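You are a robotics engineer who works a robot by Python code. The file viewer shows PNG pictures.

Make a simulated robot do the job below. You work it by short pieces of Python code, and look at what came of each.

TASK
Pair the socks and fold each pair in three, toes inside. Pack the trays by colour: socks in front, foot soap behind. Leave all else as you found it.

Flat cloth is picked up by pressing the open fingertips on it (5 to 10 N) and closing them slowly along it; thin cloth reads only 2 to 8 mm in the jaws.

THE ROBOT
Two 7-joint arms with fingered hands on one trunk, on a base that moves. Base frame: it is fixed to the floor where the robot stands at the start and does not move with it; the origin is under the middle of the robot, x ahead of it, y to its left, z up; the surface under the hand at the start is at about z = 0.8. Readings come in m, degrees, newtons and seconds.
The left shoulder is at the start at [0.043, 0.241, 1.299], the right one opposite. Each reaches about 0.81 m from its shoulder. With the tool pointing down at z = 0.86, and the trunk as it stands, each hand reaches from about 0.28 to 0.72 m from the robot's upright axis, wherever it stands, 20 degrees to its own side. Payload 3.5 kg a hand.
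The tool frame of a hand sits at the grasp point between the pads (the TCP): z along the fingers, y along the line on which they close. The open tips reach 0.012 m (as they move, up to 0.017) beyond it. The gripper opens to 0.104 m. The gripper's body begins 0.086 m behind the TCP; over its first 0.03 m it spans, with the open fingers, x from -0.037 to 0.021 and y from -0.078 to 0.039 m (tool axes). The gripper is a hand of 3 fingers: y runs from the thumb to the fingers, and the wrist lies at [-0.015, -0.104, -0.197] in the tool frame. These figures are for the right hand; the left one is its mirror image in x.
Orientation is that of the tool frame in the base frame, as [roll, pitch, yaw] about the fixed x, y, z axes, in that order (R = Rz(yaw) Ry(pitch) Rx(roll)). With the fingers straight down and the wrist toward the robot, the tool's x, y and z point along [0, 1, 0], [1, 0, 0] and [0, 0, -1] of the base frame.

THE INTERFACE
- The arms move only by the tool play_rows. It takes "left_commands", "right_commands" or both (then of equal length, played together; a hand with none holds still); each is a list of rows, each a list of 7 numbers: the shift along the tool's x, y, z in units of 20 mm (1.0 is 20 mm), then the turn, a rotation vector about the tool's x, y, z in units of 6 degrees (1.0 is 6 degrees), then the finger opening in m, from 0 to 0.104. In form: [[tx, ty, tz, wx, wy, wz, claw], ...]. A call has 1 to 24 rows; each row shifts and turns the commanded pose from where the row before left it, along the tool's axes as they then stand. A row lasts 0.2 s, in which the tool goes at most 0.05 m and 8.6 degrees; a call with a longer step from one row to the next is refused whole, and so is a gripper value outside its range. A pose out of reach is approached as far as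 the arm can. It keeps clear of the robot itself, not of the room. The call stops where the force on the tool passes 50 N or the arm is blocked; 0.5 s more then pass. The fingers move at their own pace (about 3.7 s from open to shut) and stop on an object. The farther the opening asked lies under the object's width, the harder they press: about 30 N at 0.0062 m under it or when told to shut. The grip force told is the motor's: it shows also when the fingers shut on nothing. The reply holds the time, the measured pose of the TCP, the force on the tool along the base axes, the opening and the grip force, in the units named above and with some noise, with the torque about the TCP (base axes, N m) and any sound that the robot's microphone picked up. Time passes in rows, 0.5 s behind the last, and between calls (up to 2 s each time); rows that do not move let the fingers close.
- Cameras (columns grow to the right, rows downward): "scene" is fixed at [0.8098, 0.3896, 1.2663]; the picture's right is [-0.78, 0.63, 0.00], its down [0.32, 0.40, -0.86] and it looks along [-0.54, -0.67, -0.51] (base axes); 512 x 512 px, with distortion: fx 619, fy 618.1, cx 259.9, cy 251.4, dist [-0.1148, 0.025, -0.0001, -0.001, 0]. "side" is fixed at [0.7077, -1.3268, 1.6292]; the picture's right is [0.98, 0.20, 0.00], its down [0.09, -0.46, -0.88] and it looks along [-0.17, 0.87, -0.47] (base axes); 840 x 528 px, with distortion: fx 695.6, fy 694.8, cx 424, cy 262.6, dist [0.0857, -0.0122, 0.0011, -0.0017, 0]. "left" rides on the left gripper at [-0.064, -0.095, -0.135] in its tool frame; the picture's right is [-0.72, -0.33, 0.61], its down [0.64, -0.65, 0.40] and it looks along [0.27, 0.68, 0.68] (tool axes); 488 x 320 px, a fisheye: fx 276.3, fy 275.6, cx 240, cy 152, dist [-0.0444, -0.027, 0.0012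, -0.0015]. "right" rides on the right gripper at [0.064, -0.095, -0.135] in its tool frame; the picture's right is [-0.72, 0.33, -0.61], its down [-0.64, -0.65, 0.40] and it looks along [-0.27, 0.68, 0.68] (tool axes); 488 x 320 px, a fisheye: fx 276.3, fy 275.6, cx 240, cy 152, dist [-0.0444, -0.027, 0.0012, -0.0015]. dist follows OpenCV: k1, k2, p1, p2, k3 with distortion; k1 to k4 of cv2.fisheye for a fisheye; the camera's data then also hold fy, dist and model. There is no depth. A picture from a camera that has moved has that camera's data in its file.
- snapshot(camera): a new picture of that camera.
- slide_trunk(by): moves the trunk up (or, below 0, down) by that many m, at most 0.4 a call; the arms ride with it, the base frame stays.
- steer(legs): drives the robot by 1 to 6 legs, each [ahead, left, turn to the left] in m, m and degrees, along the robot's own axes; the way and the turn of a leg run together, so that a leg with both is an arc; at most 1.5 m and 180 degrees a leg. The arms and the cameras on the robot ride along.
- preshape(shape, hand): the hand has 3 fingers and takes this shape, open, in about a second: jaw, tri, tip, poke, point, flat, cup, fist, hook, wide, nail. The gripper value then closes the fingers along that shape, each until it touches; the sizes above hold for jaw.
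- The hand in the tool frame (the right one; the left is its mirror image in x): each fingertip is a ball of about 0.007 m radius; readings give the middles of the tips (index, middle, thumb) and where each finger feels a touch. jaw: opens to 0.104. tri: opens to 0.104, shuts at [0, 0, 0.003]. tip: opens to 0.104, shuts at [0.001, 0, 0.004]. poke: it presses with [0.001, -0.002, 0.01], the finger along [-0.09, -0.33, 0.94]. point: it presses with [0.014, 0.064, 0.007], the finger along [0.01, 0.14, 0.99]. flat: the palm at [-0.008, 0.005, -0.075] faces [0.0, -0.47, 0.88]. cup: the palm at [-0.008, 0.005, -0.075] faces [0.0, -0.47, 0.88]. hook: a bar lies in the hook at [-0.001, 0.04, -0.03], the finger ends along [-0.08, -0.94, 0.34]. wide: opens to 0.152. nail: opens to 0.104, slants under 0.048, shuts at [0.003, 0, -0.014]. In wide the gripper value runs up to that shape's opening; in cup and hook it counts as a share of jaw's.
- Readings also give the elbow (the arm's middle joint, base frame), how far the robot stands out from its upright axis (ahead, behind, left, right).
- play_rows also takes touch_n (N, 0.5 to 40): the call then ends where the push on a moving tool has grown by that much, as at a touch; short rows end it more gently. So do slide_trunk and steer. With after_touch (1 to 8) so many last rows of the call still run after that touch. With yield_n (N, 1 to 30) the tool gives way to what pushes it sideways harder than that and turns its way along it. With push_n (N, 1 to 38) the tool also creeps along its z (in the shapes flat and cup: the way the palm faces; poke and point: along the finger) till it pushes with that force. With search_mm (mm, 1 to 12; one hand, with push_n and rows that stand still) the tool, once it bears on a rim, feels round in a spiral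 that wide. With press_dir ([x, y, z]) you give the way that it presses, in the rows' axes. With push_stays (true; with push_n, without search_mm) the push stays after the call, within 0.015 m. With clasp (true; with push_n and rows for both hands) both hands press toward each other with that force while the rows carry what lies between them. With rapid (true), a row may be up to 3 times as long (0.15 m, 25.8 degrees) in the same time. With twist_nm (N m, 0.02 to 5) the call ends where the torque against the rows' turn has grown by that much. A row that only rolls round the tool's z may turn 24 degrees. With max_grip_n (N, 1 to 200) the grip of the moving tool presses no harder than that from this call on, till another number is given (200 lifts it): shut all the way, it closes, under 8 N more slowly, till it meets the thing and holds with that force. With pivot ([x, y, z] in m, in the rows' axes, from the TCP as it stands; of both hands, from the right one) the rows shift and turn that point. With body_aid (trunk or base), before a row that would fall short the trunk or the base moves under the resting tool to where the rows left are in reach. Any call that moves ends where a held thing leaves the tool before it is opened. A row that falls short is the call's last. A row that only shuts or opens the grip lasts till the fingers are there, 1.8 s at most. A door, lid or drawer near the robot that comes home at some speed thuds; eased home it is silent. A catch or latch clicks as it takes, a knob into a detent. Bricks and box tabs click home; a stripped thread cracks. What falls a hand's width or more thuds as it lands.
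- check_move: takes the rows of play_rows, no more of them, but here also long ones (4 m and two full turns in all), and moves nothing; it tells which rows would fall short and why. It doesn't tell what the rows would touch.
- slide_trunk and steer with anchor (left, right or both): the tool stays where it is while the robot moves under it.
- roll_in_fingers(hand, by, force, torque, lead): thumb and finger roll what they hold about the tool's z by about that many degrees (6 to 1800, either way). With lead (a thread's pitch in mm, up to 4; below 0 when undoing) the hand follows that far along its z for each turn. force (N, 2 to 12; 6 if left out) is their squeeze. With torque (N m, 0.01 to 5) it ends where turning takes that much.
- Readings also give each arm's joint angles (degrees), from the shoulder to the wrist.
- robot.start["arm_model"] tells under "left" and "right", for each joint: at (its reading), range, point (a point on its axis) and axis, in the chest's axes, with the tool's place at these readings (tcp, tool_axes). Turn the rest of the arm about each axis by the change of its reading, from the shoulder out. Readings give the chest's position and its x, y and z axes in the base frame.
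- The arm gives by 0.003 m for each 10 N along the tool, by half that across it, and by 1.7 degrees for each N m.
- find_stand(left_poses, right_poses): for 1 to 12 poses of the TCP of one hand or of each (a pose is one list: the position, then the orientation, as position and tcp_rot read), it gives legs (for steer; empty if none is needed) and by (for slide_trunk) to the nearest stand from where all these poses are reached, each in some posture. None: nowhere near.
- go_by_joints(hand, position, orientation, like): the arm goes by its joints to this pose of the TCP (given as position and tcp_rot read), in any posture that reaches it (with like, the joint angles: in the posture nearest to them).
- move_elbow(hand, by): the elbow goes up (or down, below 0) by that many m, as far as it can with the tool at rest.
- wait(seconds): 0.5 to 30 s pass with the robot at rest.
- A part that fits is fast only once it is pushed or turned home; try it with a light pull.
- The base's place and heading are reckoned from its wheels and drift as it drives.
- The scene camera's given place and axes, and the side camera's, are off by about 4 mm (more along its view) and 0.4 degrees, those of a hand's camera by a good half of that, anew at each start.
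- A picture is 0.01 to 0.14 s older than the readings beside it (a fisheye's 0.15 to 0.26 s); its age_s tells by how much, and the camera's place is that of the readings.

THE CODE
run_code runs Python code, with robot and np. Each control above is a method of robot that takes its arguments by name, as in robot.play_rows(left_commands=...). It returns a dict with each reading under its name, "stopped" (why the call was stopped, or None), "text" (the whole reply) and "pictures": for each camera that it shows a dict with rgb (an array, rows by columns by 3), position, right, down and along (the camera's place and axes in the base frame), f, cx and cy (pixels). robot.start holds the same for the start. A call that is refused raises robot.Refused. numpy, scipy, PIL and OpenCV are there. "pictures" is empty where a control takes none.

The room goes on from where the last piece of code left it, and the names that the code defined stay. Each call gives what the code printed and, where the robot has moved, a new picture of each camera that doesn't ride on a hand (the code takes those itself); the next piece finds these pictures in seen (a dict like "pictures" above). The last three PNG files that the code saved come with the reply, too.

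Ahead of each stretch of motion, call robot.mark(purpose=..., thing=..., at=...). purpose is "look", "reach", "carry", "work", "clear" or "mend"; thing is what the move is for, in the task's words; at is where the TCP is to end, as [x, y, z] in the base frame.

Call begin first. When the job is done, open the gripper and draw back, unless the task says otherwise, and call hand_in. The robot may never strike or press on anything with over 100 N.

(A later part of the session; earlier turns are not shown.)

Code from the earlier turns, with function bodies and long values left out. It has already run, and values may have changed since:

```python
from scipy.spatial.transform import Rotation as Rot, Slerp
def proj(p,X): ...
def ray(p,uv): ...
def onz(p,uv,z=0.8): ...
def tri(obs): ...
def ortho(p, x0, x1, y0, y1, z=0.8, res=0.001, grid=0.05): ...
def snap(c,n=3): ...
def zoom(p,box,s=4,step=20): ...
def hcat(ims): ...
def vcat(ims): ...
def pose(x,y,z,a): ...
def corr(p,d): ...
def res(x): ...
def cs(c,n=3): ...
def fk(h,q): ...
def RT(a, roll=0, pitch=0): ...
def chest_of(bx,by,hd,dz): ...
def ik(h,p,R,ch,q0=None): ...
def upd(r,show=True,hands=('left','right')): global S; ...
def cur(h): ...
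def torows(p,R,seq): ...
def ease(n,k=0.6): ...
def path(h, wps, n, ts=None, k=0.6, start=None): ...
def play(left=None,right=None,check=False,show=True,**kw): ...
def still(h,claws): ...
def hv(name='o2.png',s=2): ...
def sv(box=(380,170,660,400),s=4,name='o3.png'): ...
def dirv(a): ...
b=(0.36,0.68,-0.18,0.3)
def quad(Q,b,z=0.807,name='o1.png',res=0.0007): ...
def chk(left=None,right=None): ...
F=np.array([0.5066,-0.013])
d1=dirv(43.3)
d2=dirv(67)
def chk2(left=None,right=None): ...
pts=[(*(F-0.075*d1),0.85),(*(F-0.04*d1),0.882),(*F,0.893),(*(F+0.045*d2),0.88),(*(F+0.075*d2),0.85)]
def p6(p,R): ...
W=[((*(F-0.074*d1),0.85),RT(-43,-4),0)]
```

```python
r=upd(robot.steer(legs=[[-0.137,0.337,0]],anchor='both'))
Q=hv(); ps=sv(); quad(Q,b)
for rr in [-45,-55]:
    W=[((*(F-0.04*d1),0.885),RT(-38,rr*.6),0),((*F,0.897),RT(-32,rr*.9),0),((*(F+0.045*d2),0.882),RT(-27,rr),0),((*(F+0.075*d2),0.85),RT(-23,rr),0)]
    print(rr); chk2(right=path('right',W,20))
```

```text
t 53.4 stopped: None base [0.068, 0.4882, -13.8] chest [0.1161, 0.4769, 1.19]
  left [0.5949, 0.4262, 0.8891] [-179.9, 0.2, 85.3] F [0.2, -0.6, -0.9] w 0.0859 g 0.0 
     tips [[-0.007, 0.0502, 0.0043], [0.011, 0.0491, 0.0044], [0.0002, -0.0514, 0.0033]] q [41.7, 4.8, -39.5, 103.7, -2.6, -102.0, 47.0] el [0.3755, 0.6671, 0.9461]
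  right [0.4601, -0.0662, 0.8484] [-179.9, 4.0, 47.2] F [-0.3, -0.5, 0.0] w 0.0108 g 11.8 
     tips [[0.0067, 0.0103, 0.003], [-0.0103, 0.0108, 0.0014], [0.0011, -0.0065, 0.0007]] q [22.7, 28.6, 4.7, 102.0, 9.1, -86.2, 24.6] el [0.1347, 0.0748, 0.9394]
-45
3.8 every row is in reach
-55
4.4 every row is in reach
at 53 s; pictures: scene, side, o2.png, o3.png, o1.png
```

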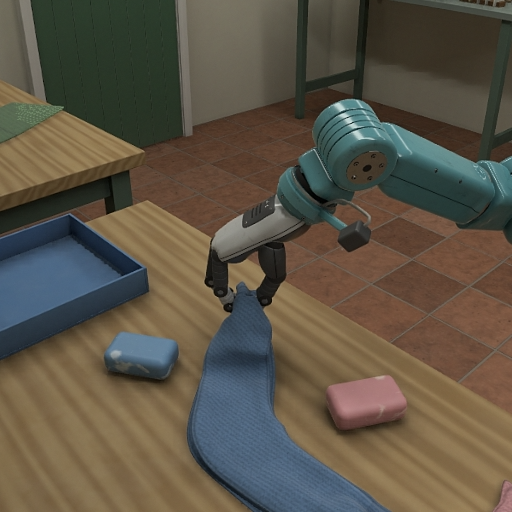

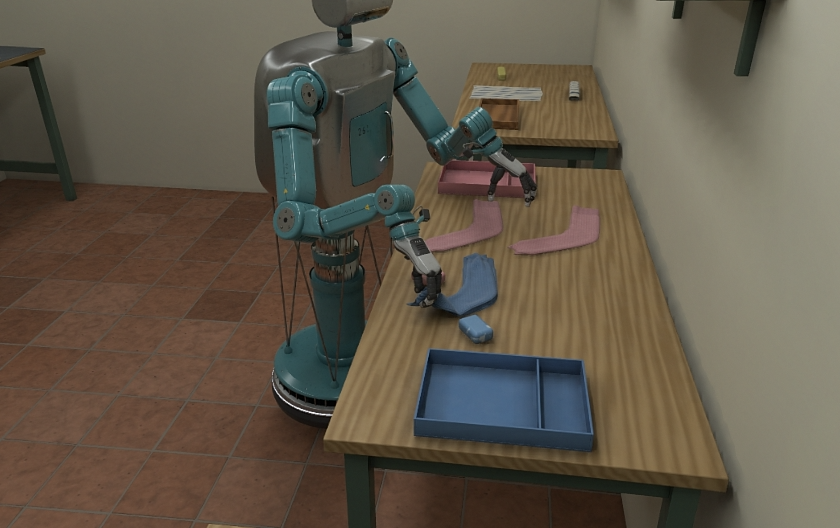

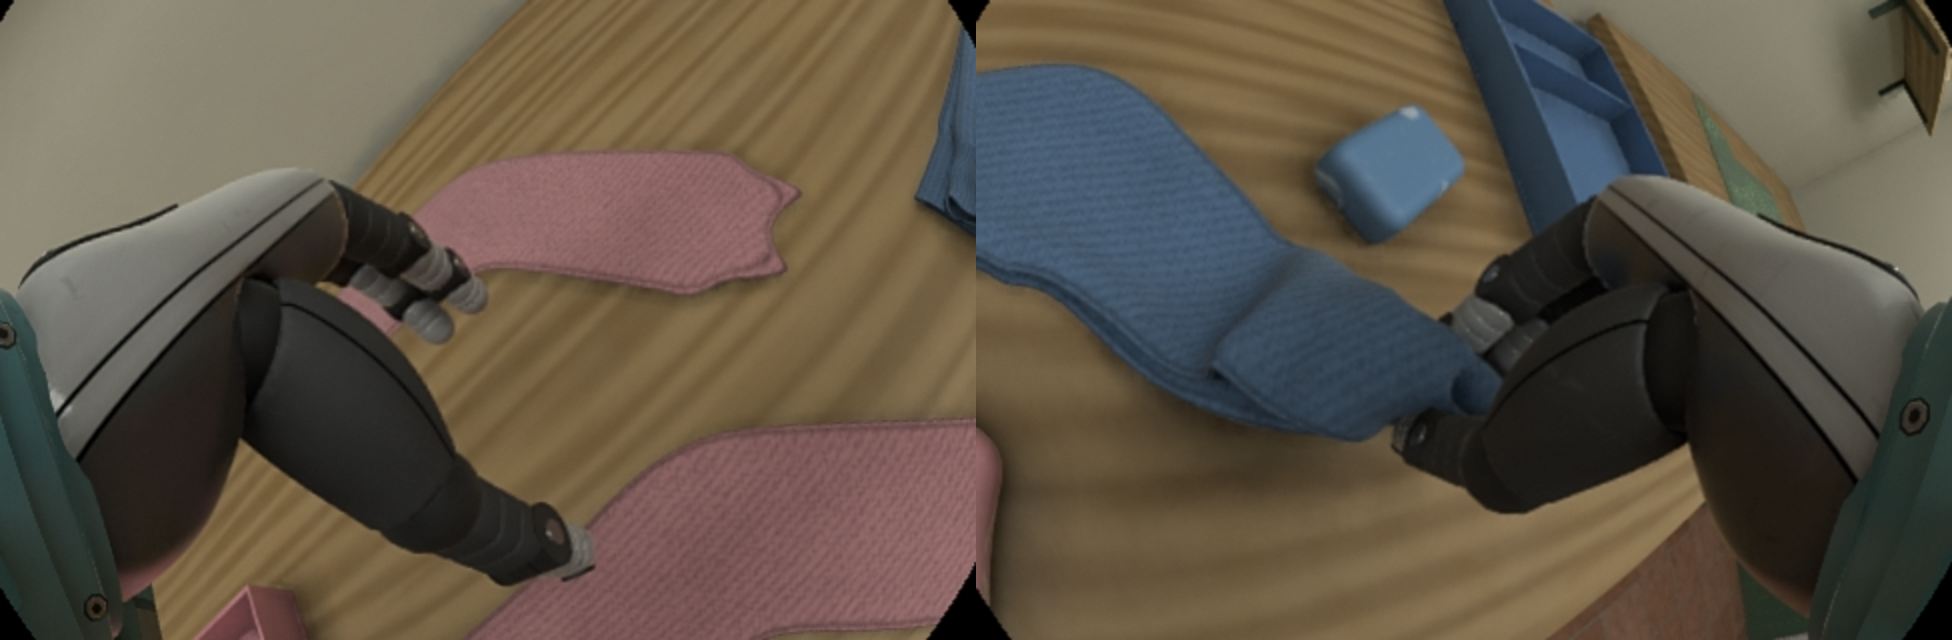

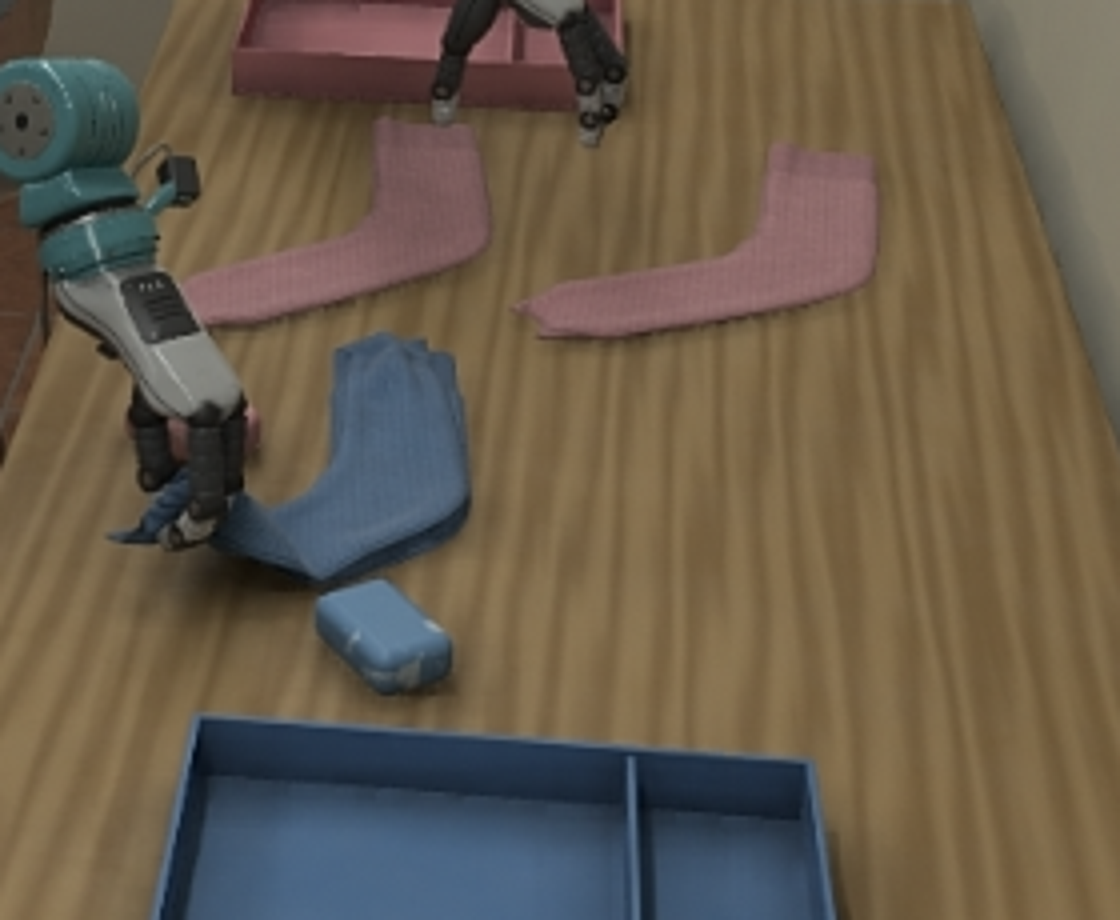

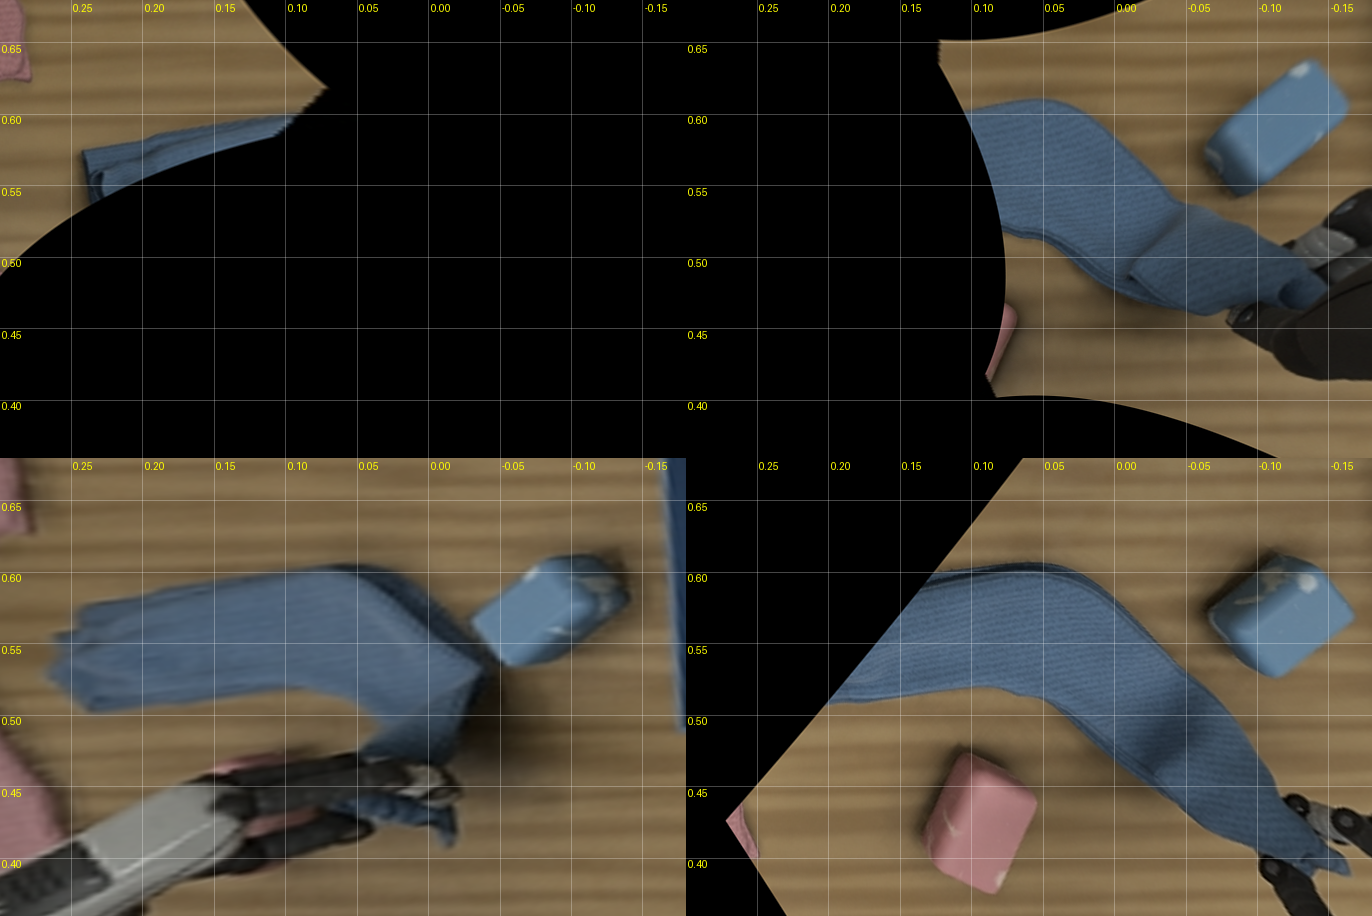

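```python
rr=-56
W=[((*(F-0.04*d1),0.884),RT(-38,rr*.6),0),((*F,0.895),RT(-32,rr*.92),0),((*(F+0.045*d2),0.88),RT(-27,rr),0)]
chk2(right=path('right',W,14))
r=play(right=path('right',W,14))
Q=hv(); ps=sv(); 
def scv(box=(120,220,420,512),name='o1.png'):
    p=cs('scene',3); zoom(p,box,3,20).save(name); return p
sc=scv()
```

```text
5.5 every row is in reach
t 56.7 stopped: None base [0.068, 0.4883, -13.8] chest [0.1161, 0.4771, 1.19]
  right [0.5223, 0.0296, 0.8805] [-179.9, 56.1, 63.4] F [0.4, -0.3, -0.3] w 0.0109 g 11.2 
     tips [[0.0068, 0.0112, 0.0024], [-0.0103, 0.0108, 0.0014], [0.0011, -0.0065, 0.0007]] q [43.7, 18.3, -41.1, 86.5, -29.2, -103.3, 14.0] el [0.2416, 0.1188, 0.9632]
   {"right joints allow a turn about the tool's z of": [70.0, -110.0]}
at 57 s; pictures: scene, side, o2.png, o3.png, o1.png
```

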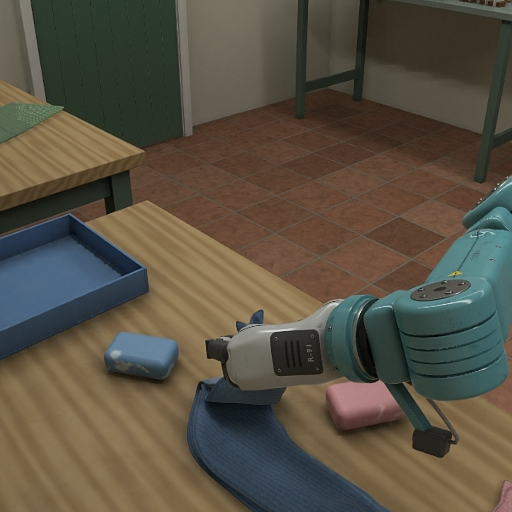

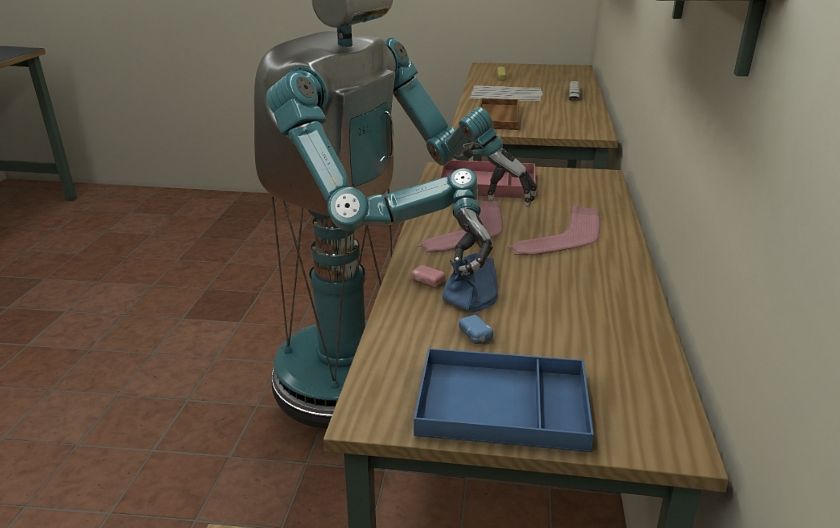

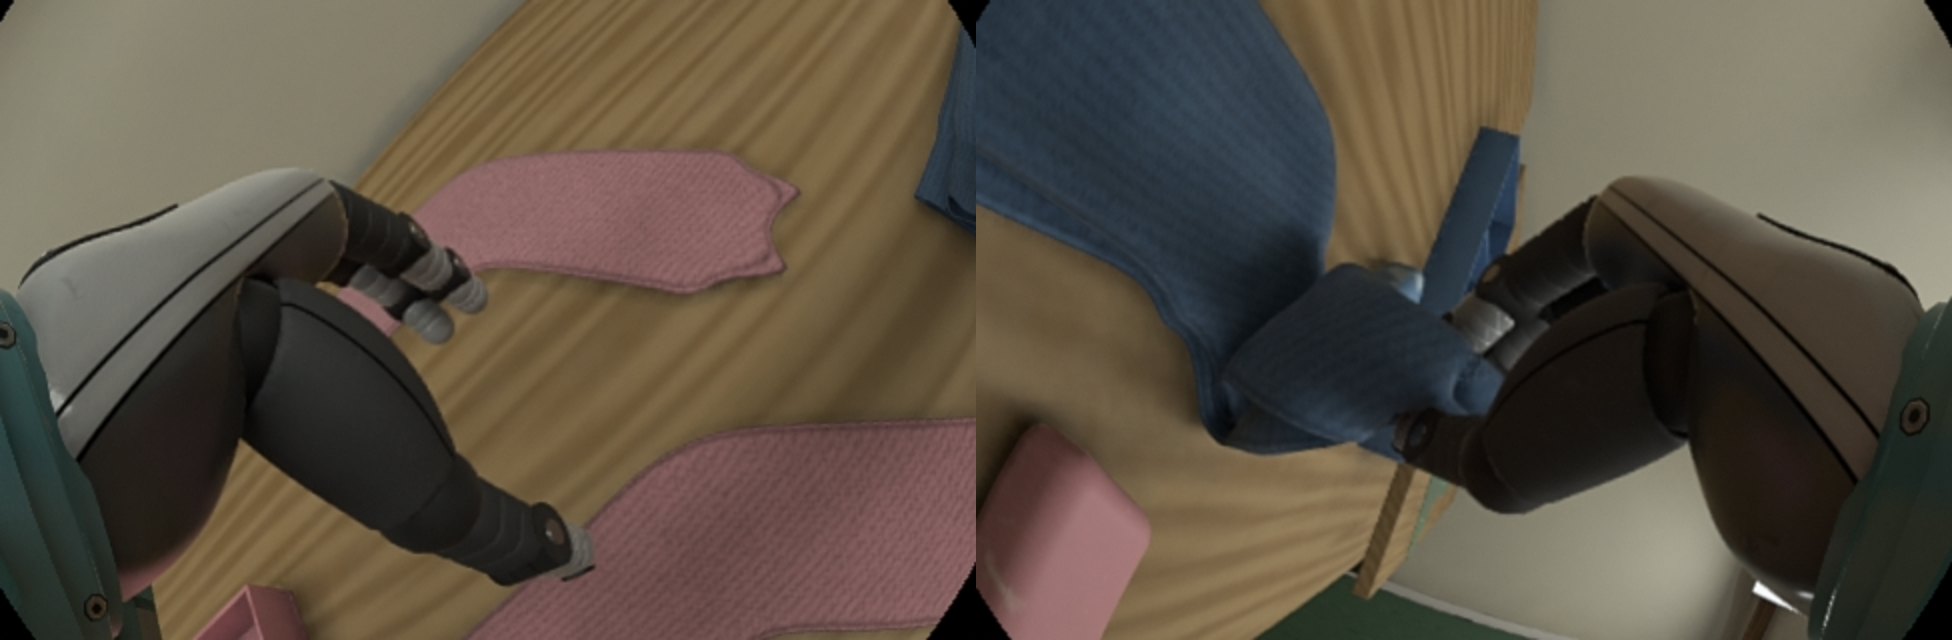

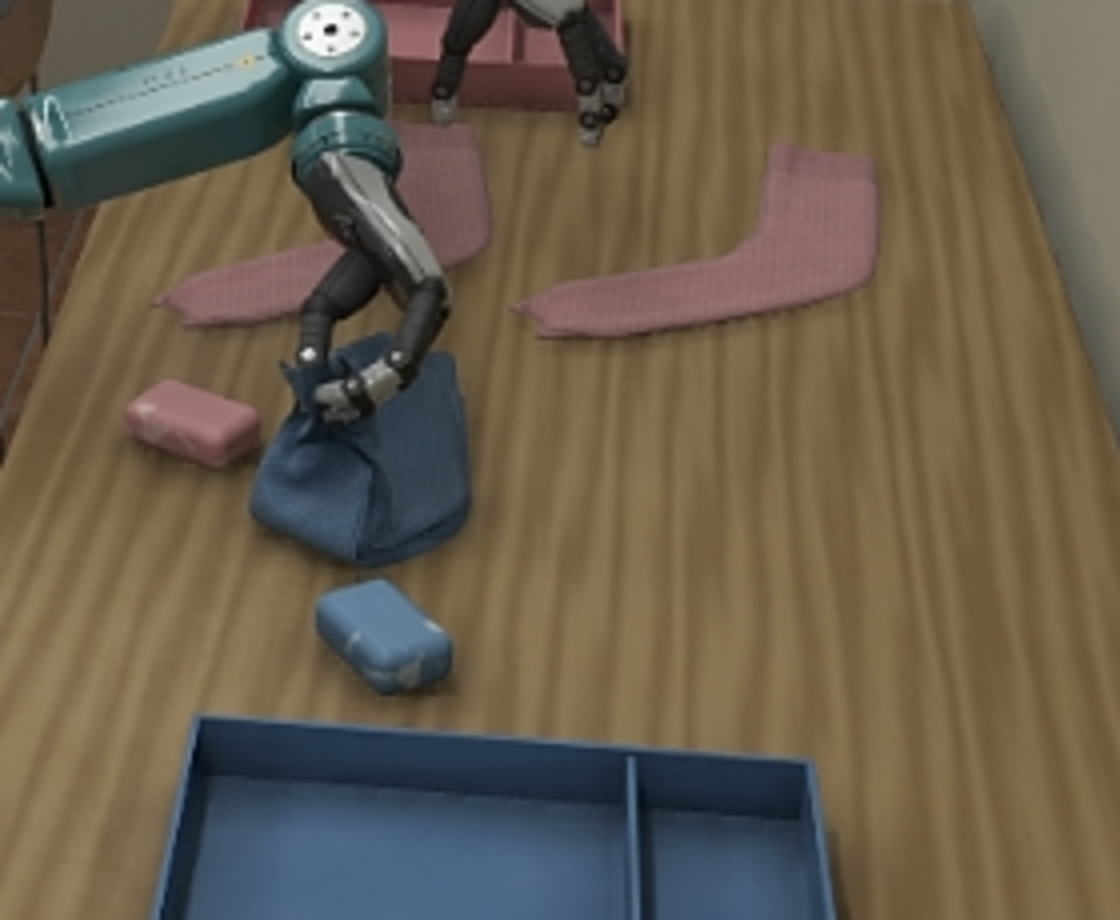

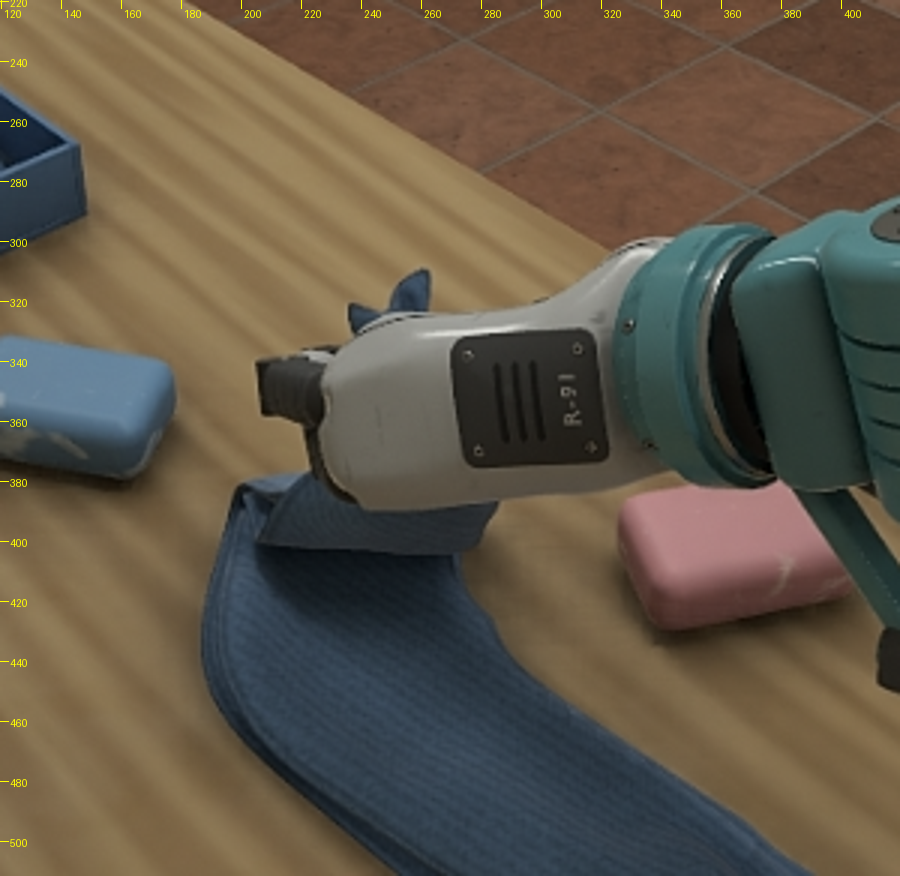

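```python
print(onz(ps,[(380+365/4,170+560/4),(380+255/4,170+512/4)],0.812).round(3), onz(sc,[(198,382)],0.815).round(3))
W=[((*(F+0.072*d2+[0.003,0]),0.861),RT(-23,-61),0)]
chk2(right=path('right',W,5))
r=play(right=path('right',W,5))
sv(name='o2.png')
robot.mark(purpose='clear',thing='toes of the blue socks',at=list(cur('right')[0]))
r=play(right=still('right',[0.03,0.09]))
ps=sv(); sc=scv()
```

```text
[[ 0.557 -0.022  0.812]
 [ 0.488  0.018  0.812]] [[ 0.549 -0.03   0.815]]
1.6 every row is in reach
t 58.1 stopped: None base [0.068, 0.4883, -13.8] chest [0.1162, 0.4772, 1.19]
  right [0.5382, 0.0533, 0.8611] [-180.0, 61.0, 66.8] F [0.1, 0.4, 0.8] w 0.0109 g 12.8 
     tips [[0.0068, 0.0112, 0.0024], [-0.0103, 0.0108, 0.0014], [0.0011, -0.0065, 0.0007]] q [44.2, 14.5, -46.1, 79.8, -33.3, -100.6, 15.3] el [0.2489, 0.1387, 0.9624]
   {"right joints allow a turn about the tool's z of": [60.0, -100.0]}
t 59.9 stopped: None base [0.068, 0.4883, -13.8] chest [0.1161, 0.4772, 1.19]
  right [0.538, 0.053, 0.8612] [180.0, 60.8, 66.8] F [0.1, -0.7, 0.2] w 0.0924 g 0.1 
     tips [[0.0061, 0.0514, 0.005], [-0.0107, 0.0525, 0.0042], [-0.0003, -0.0524, 0.003]] q [44.2, 14.5, -46.1, 79.9, -33.2, -100.6, 15.2] el [0.2498, 0.1378, 0.9555]
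   {'left_mean force': [0.11, 0.04, 0.41], 'right_mean force': [0.11, -0.03, 0.0], "right joints allow a turn about the tool's z of": [60.0, -100.0]}
at 60 s; pictures: scene, side, o2.png, o3.png, o1.png
```

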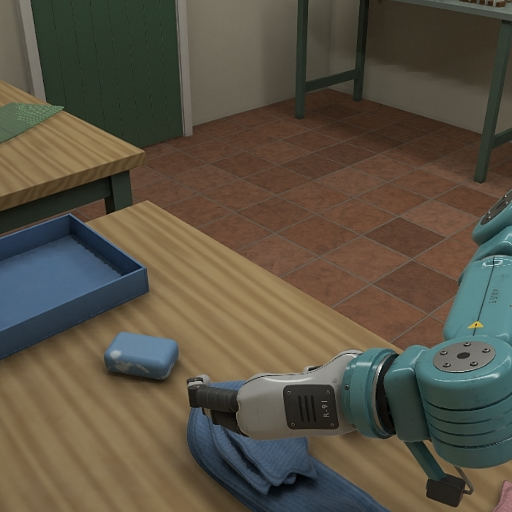

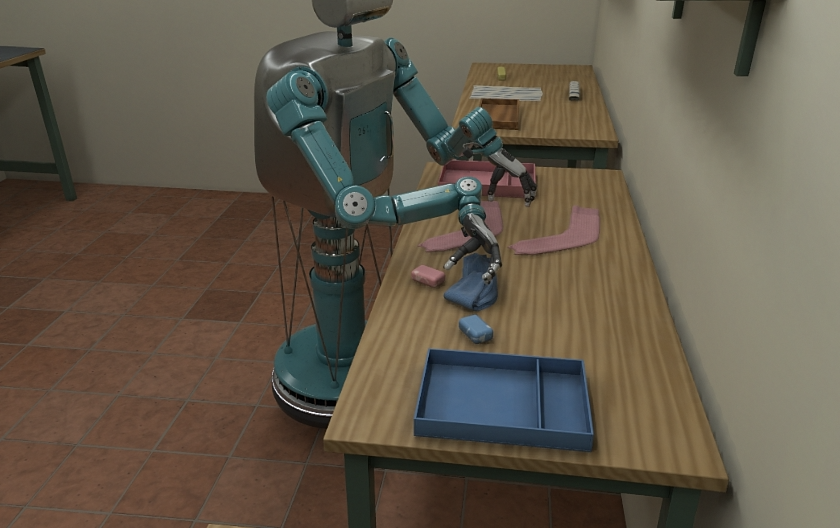

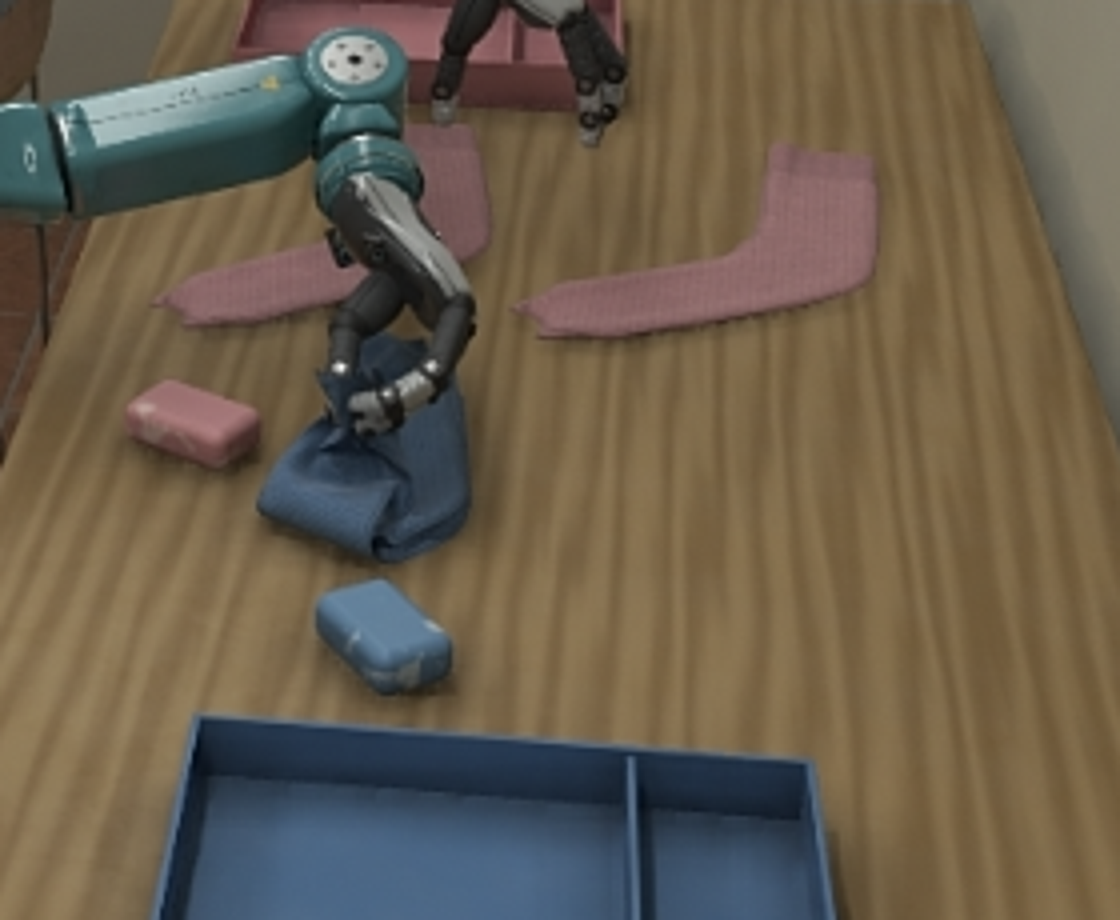

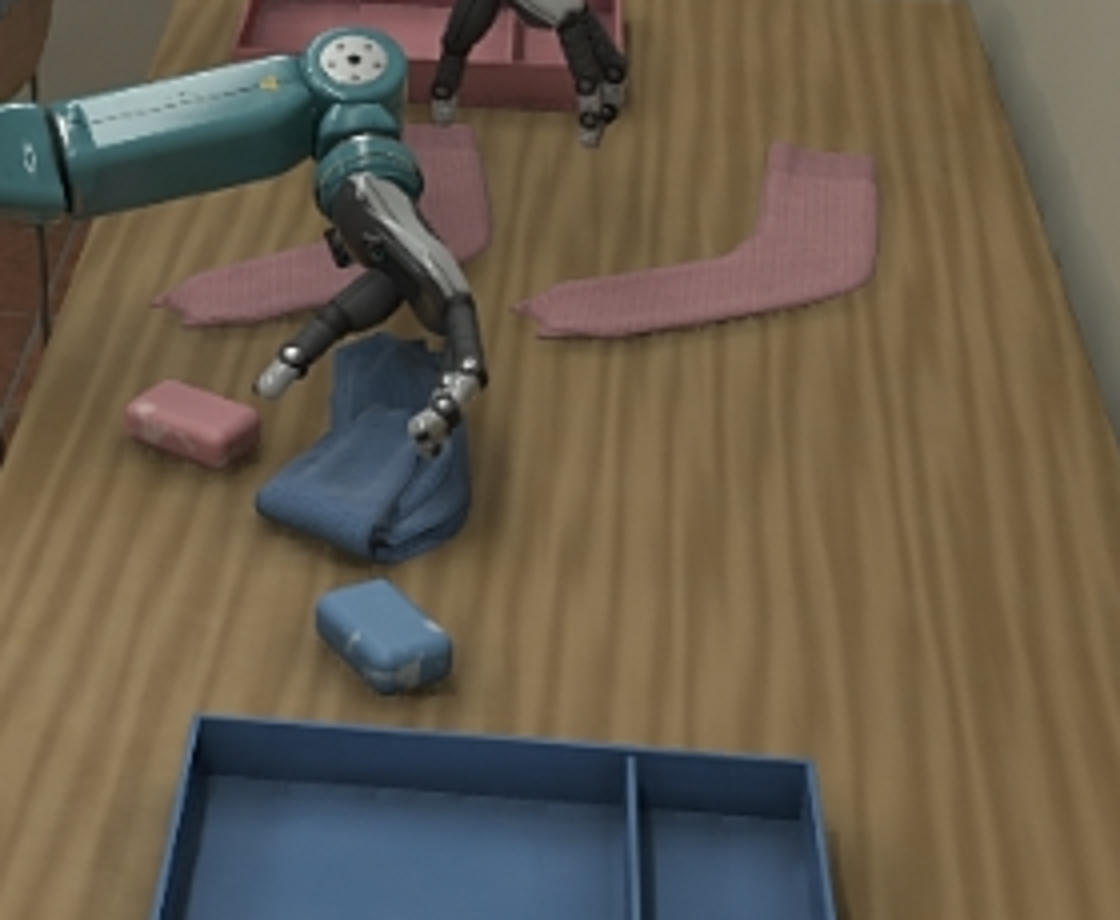

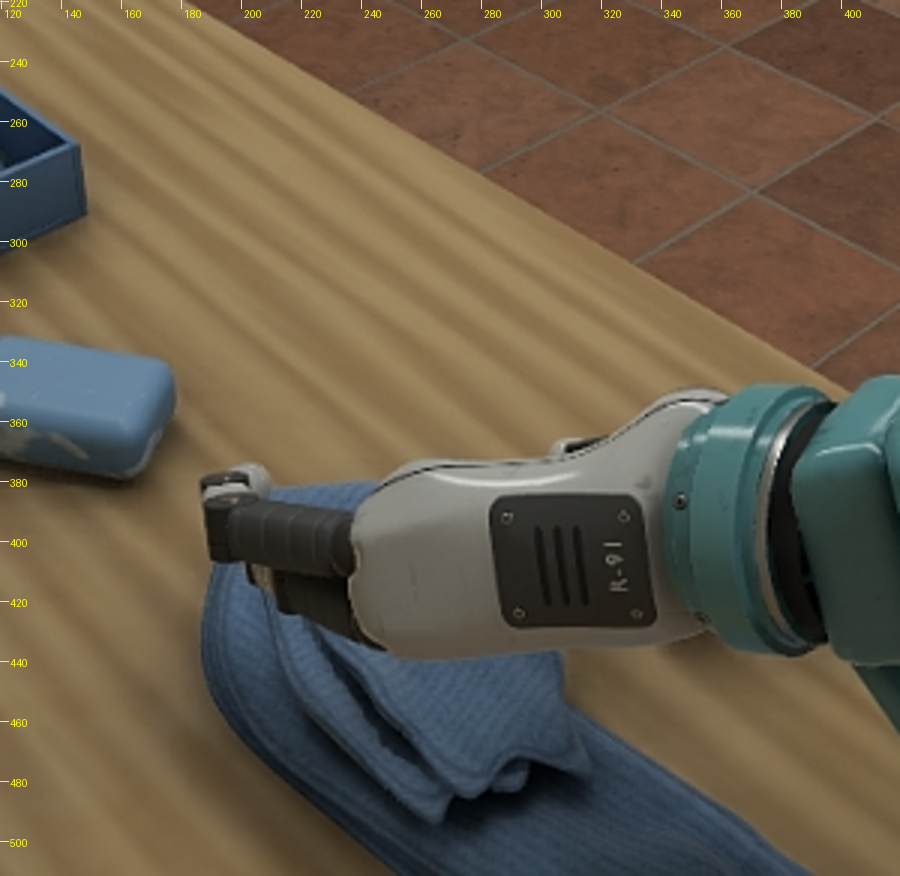

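```python
robot.mark(purpose='reach',thing='cuffs of the blue socks',at=[0.542,0.22,0.811])
W=[((0.54,0.11,0.88),RT(-12,-38),0.09),((0.542,0.22,0.852),RT(9,0),0.078)]
chk2(right=path('right',W,11,k=0.4))
r=play(right=path('right',W,11,k=0.4))
Q=hv(); ps=sv(); b=(0.42,0.68,-0.08,0.3); quad(Q,b,z=0.812,res=0.0005)
```

```text
7.5 every row is in reach
t 62.6 stopped: None base [0.068, 0.4883, -13.8] chest [0.1162, 0.4772, 1.1899]
  right [0.5434, 0.2201, 0.8541] [179.8, 0.0, 98.9] F [0.2, 0.1, 0.8] w 0.0777 g 0.0 
     tips [[0.0068, 0.0457, 0.0044], [-0.0107, 0.0454, 0.0039], [0.0004, -0.047, 0.0036]] q [30.6, 14.2, -20.5, 106.8, 21.2, -84.6, 3.8] el [0.1932, 0.1411, 0.9259]
   {"right joints allow a turn about the tool's z of": [90.0, -140.0]}
at 63 s; pictures: scene, side, o2.png, o3.png, o1.png
```

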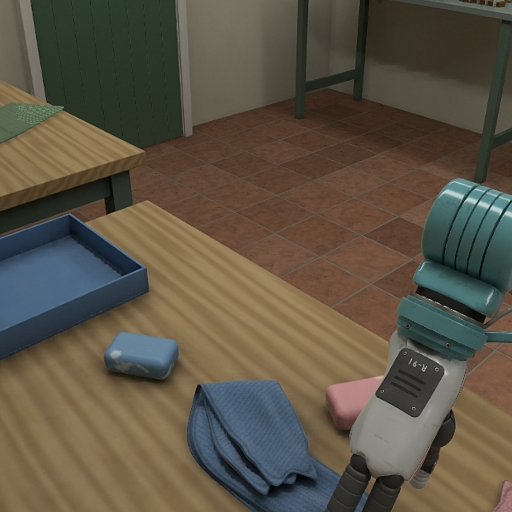

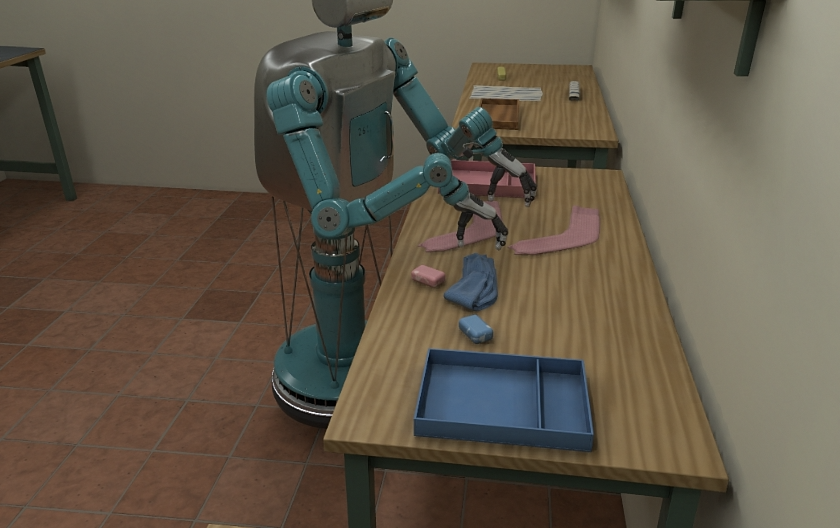

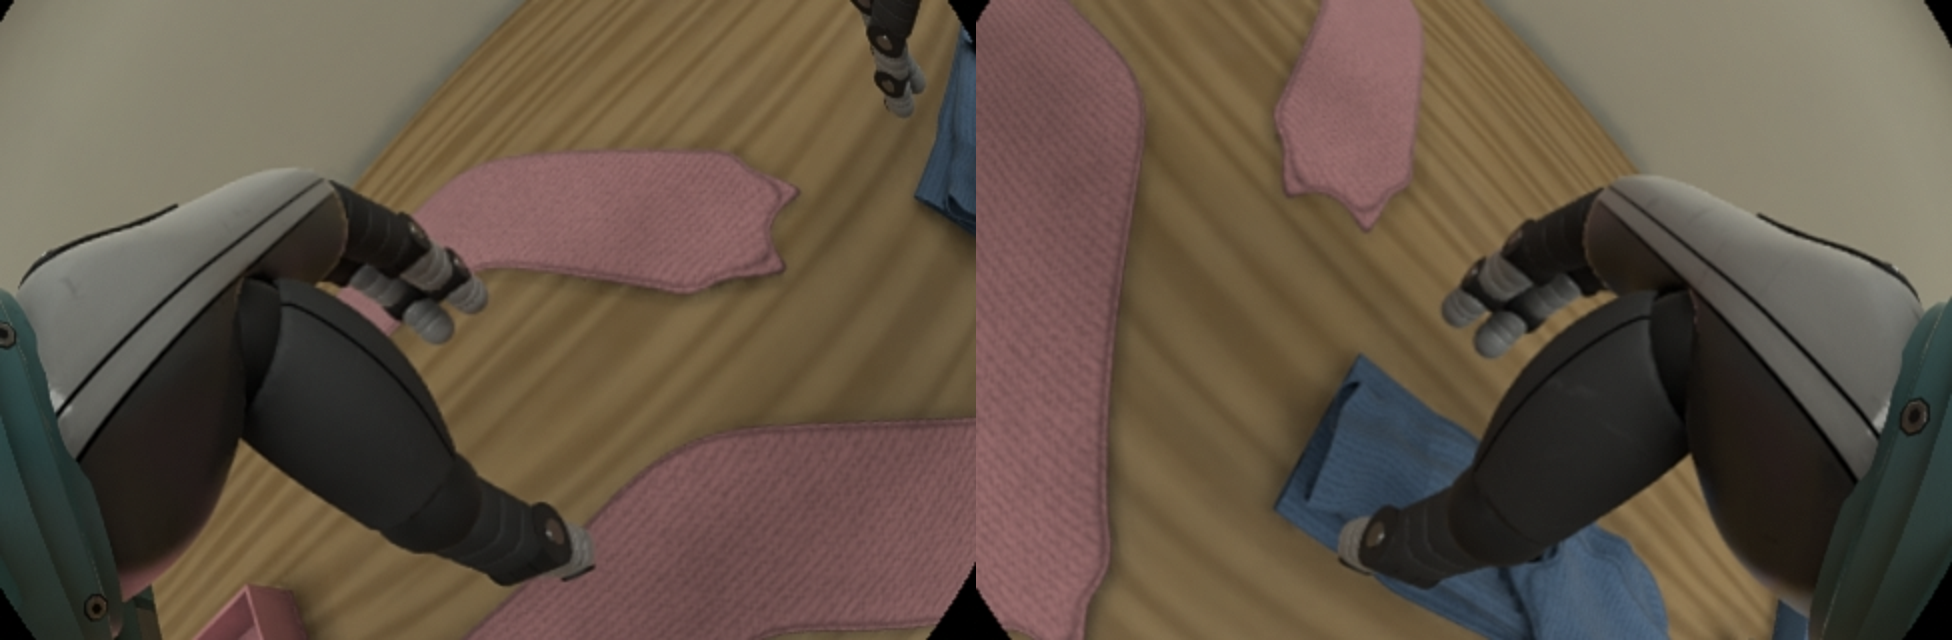

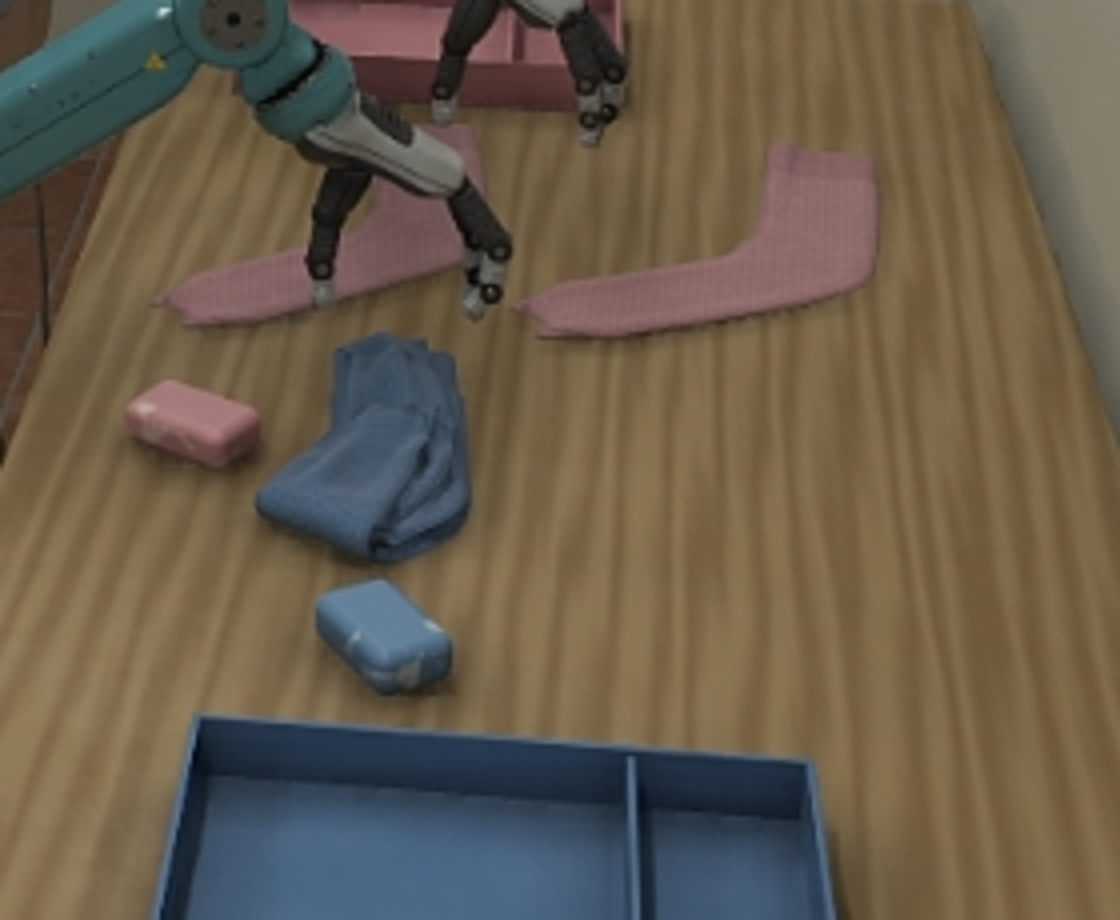

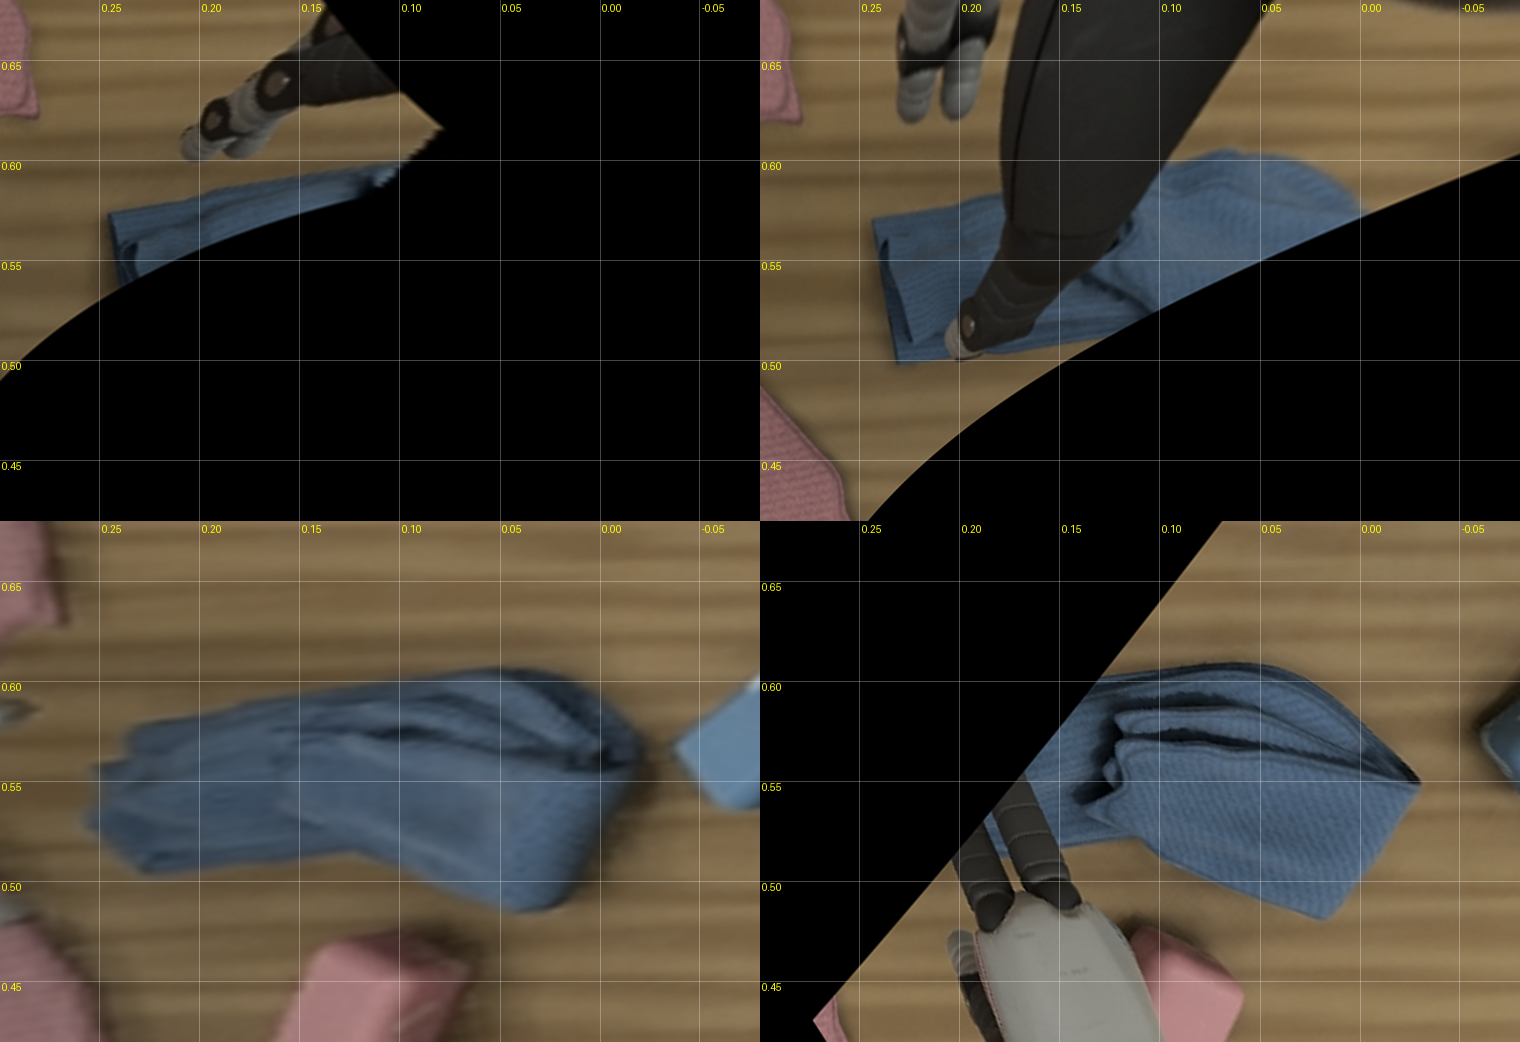

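```python
g=np.array([0.5435,0.218])
robot.mark(purpose='reach',thing='cuffs of the blue socks',at=[*g,0.811])
r=play(right=path('right',[((*g,0.816),RT(9),0.074)],4))
r=play(right=still('right',[0.074]*3),push_n=5)
cl=list(np.arange(0.066,0.017,-0.008))+[0,0]
r=play(right=still('right',cl),push_n=5,max_grip_n=12)
Q=hv(); ps=sv()
F2=np.array([0.557,0.128]); e1=dirv(99); e2=dirv(-105); rr=72
W=[((*(F2+0.078*e1),0.853),RT(7,rr*.25),0),((*(F2+0.042*e1),0.887),RT(3,rr*.6),0),((*F2,0.899),RT(-4,rr*.88),0),((*(F2+0.045*e2),0.888),RT(-11,rr),0)]
chk2(right=path('right',W,17))
```

```text
t 63.8 stopped: None base [0.068, 0.4883, -13.8] chest [0.1162, 0.4772, 1.1899]
  right [0.543, 0.218, 0.813] [-179.6, 0.2, 99.0] F [0.1, 0.4, -1.0] w 0.0749 g 0.0 
     tips [[0.005, 0.0443, 0.0034], [-0.0113, 0.0436, 0.0043], [0.0002, -0.0452, 0.003]] q [27.8, 14.5, -21.2, 102.0, 20.4, -77.9, 2.2] el [0.1809, 0.1409, 0.9212]
   {"right joints allow a turn about the tool's z of": [80.0, -120.0]}
t 64.9 stopped: None base [0.068, 0.4883, -13.8] chest [0.1156, 0.4774, 1.19]
  right [0.5439, 0.2171, 0.8114] [179.5, 0.2, 99.1] F [-1.3, 1.1, 6.5] w 0.0745 g 0.0 
     tips [[0.005, 0.0443, 0.0034], [-0.0101, 0.0431, 0.0033], [0.0002, -0.0452, 0.003]] q [27.4, 14.5, -21.2, 101.8, 20.3, -76.6, 2.0] el [0.1802, 0.1446, 0.9178]
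   {'left_mean force': [0.04, -0.09, -0.06], 'right_mean force': [0.01, 0.19, 3.0], 'right_touch': [None, [-0.0087, 0.042, 0.0119], [0.0042, -0.0513, 0.011]], "right joints allow a turn about the tool's z of": [70.0, -120.0]}
t 68.3 stopped: None base [0.068, 0.4883, -13.8] chest [0.1164, 0.4771, 1.192]
  right [0.5429, 0.2171, 0.8097] [-180.0, 0.2, 99.1] F [0.9, 1.3, 5.0] w 0.0132 g 12.2 
     tips [[0.0054, 0.0101, 0.0018], [-0.0106, 0.011, 0.0024], [0.0005, -0.0079, 0.001]] q [27.5, 14.5, -21.2, 101.6, 20.4, -76.9, 2.0] el [0.1802, 0.1446, 0.9178]
   {'left_mean force': [-0.18, -0.11, -0.15], 'right_mean force': [0.68, 0.02, 4.86], 'right_touch': [[0.0082, 0.0106, 0.0111], [-0.0075, 0.0082, 0.0115], None], "right joints allow a turn about the tool's z of": [70.0, -120.0]}
5.8 every row is in reach
at 68 s; pictures: scene, side, o2.png, o3.png
```

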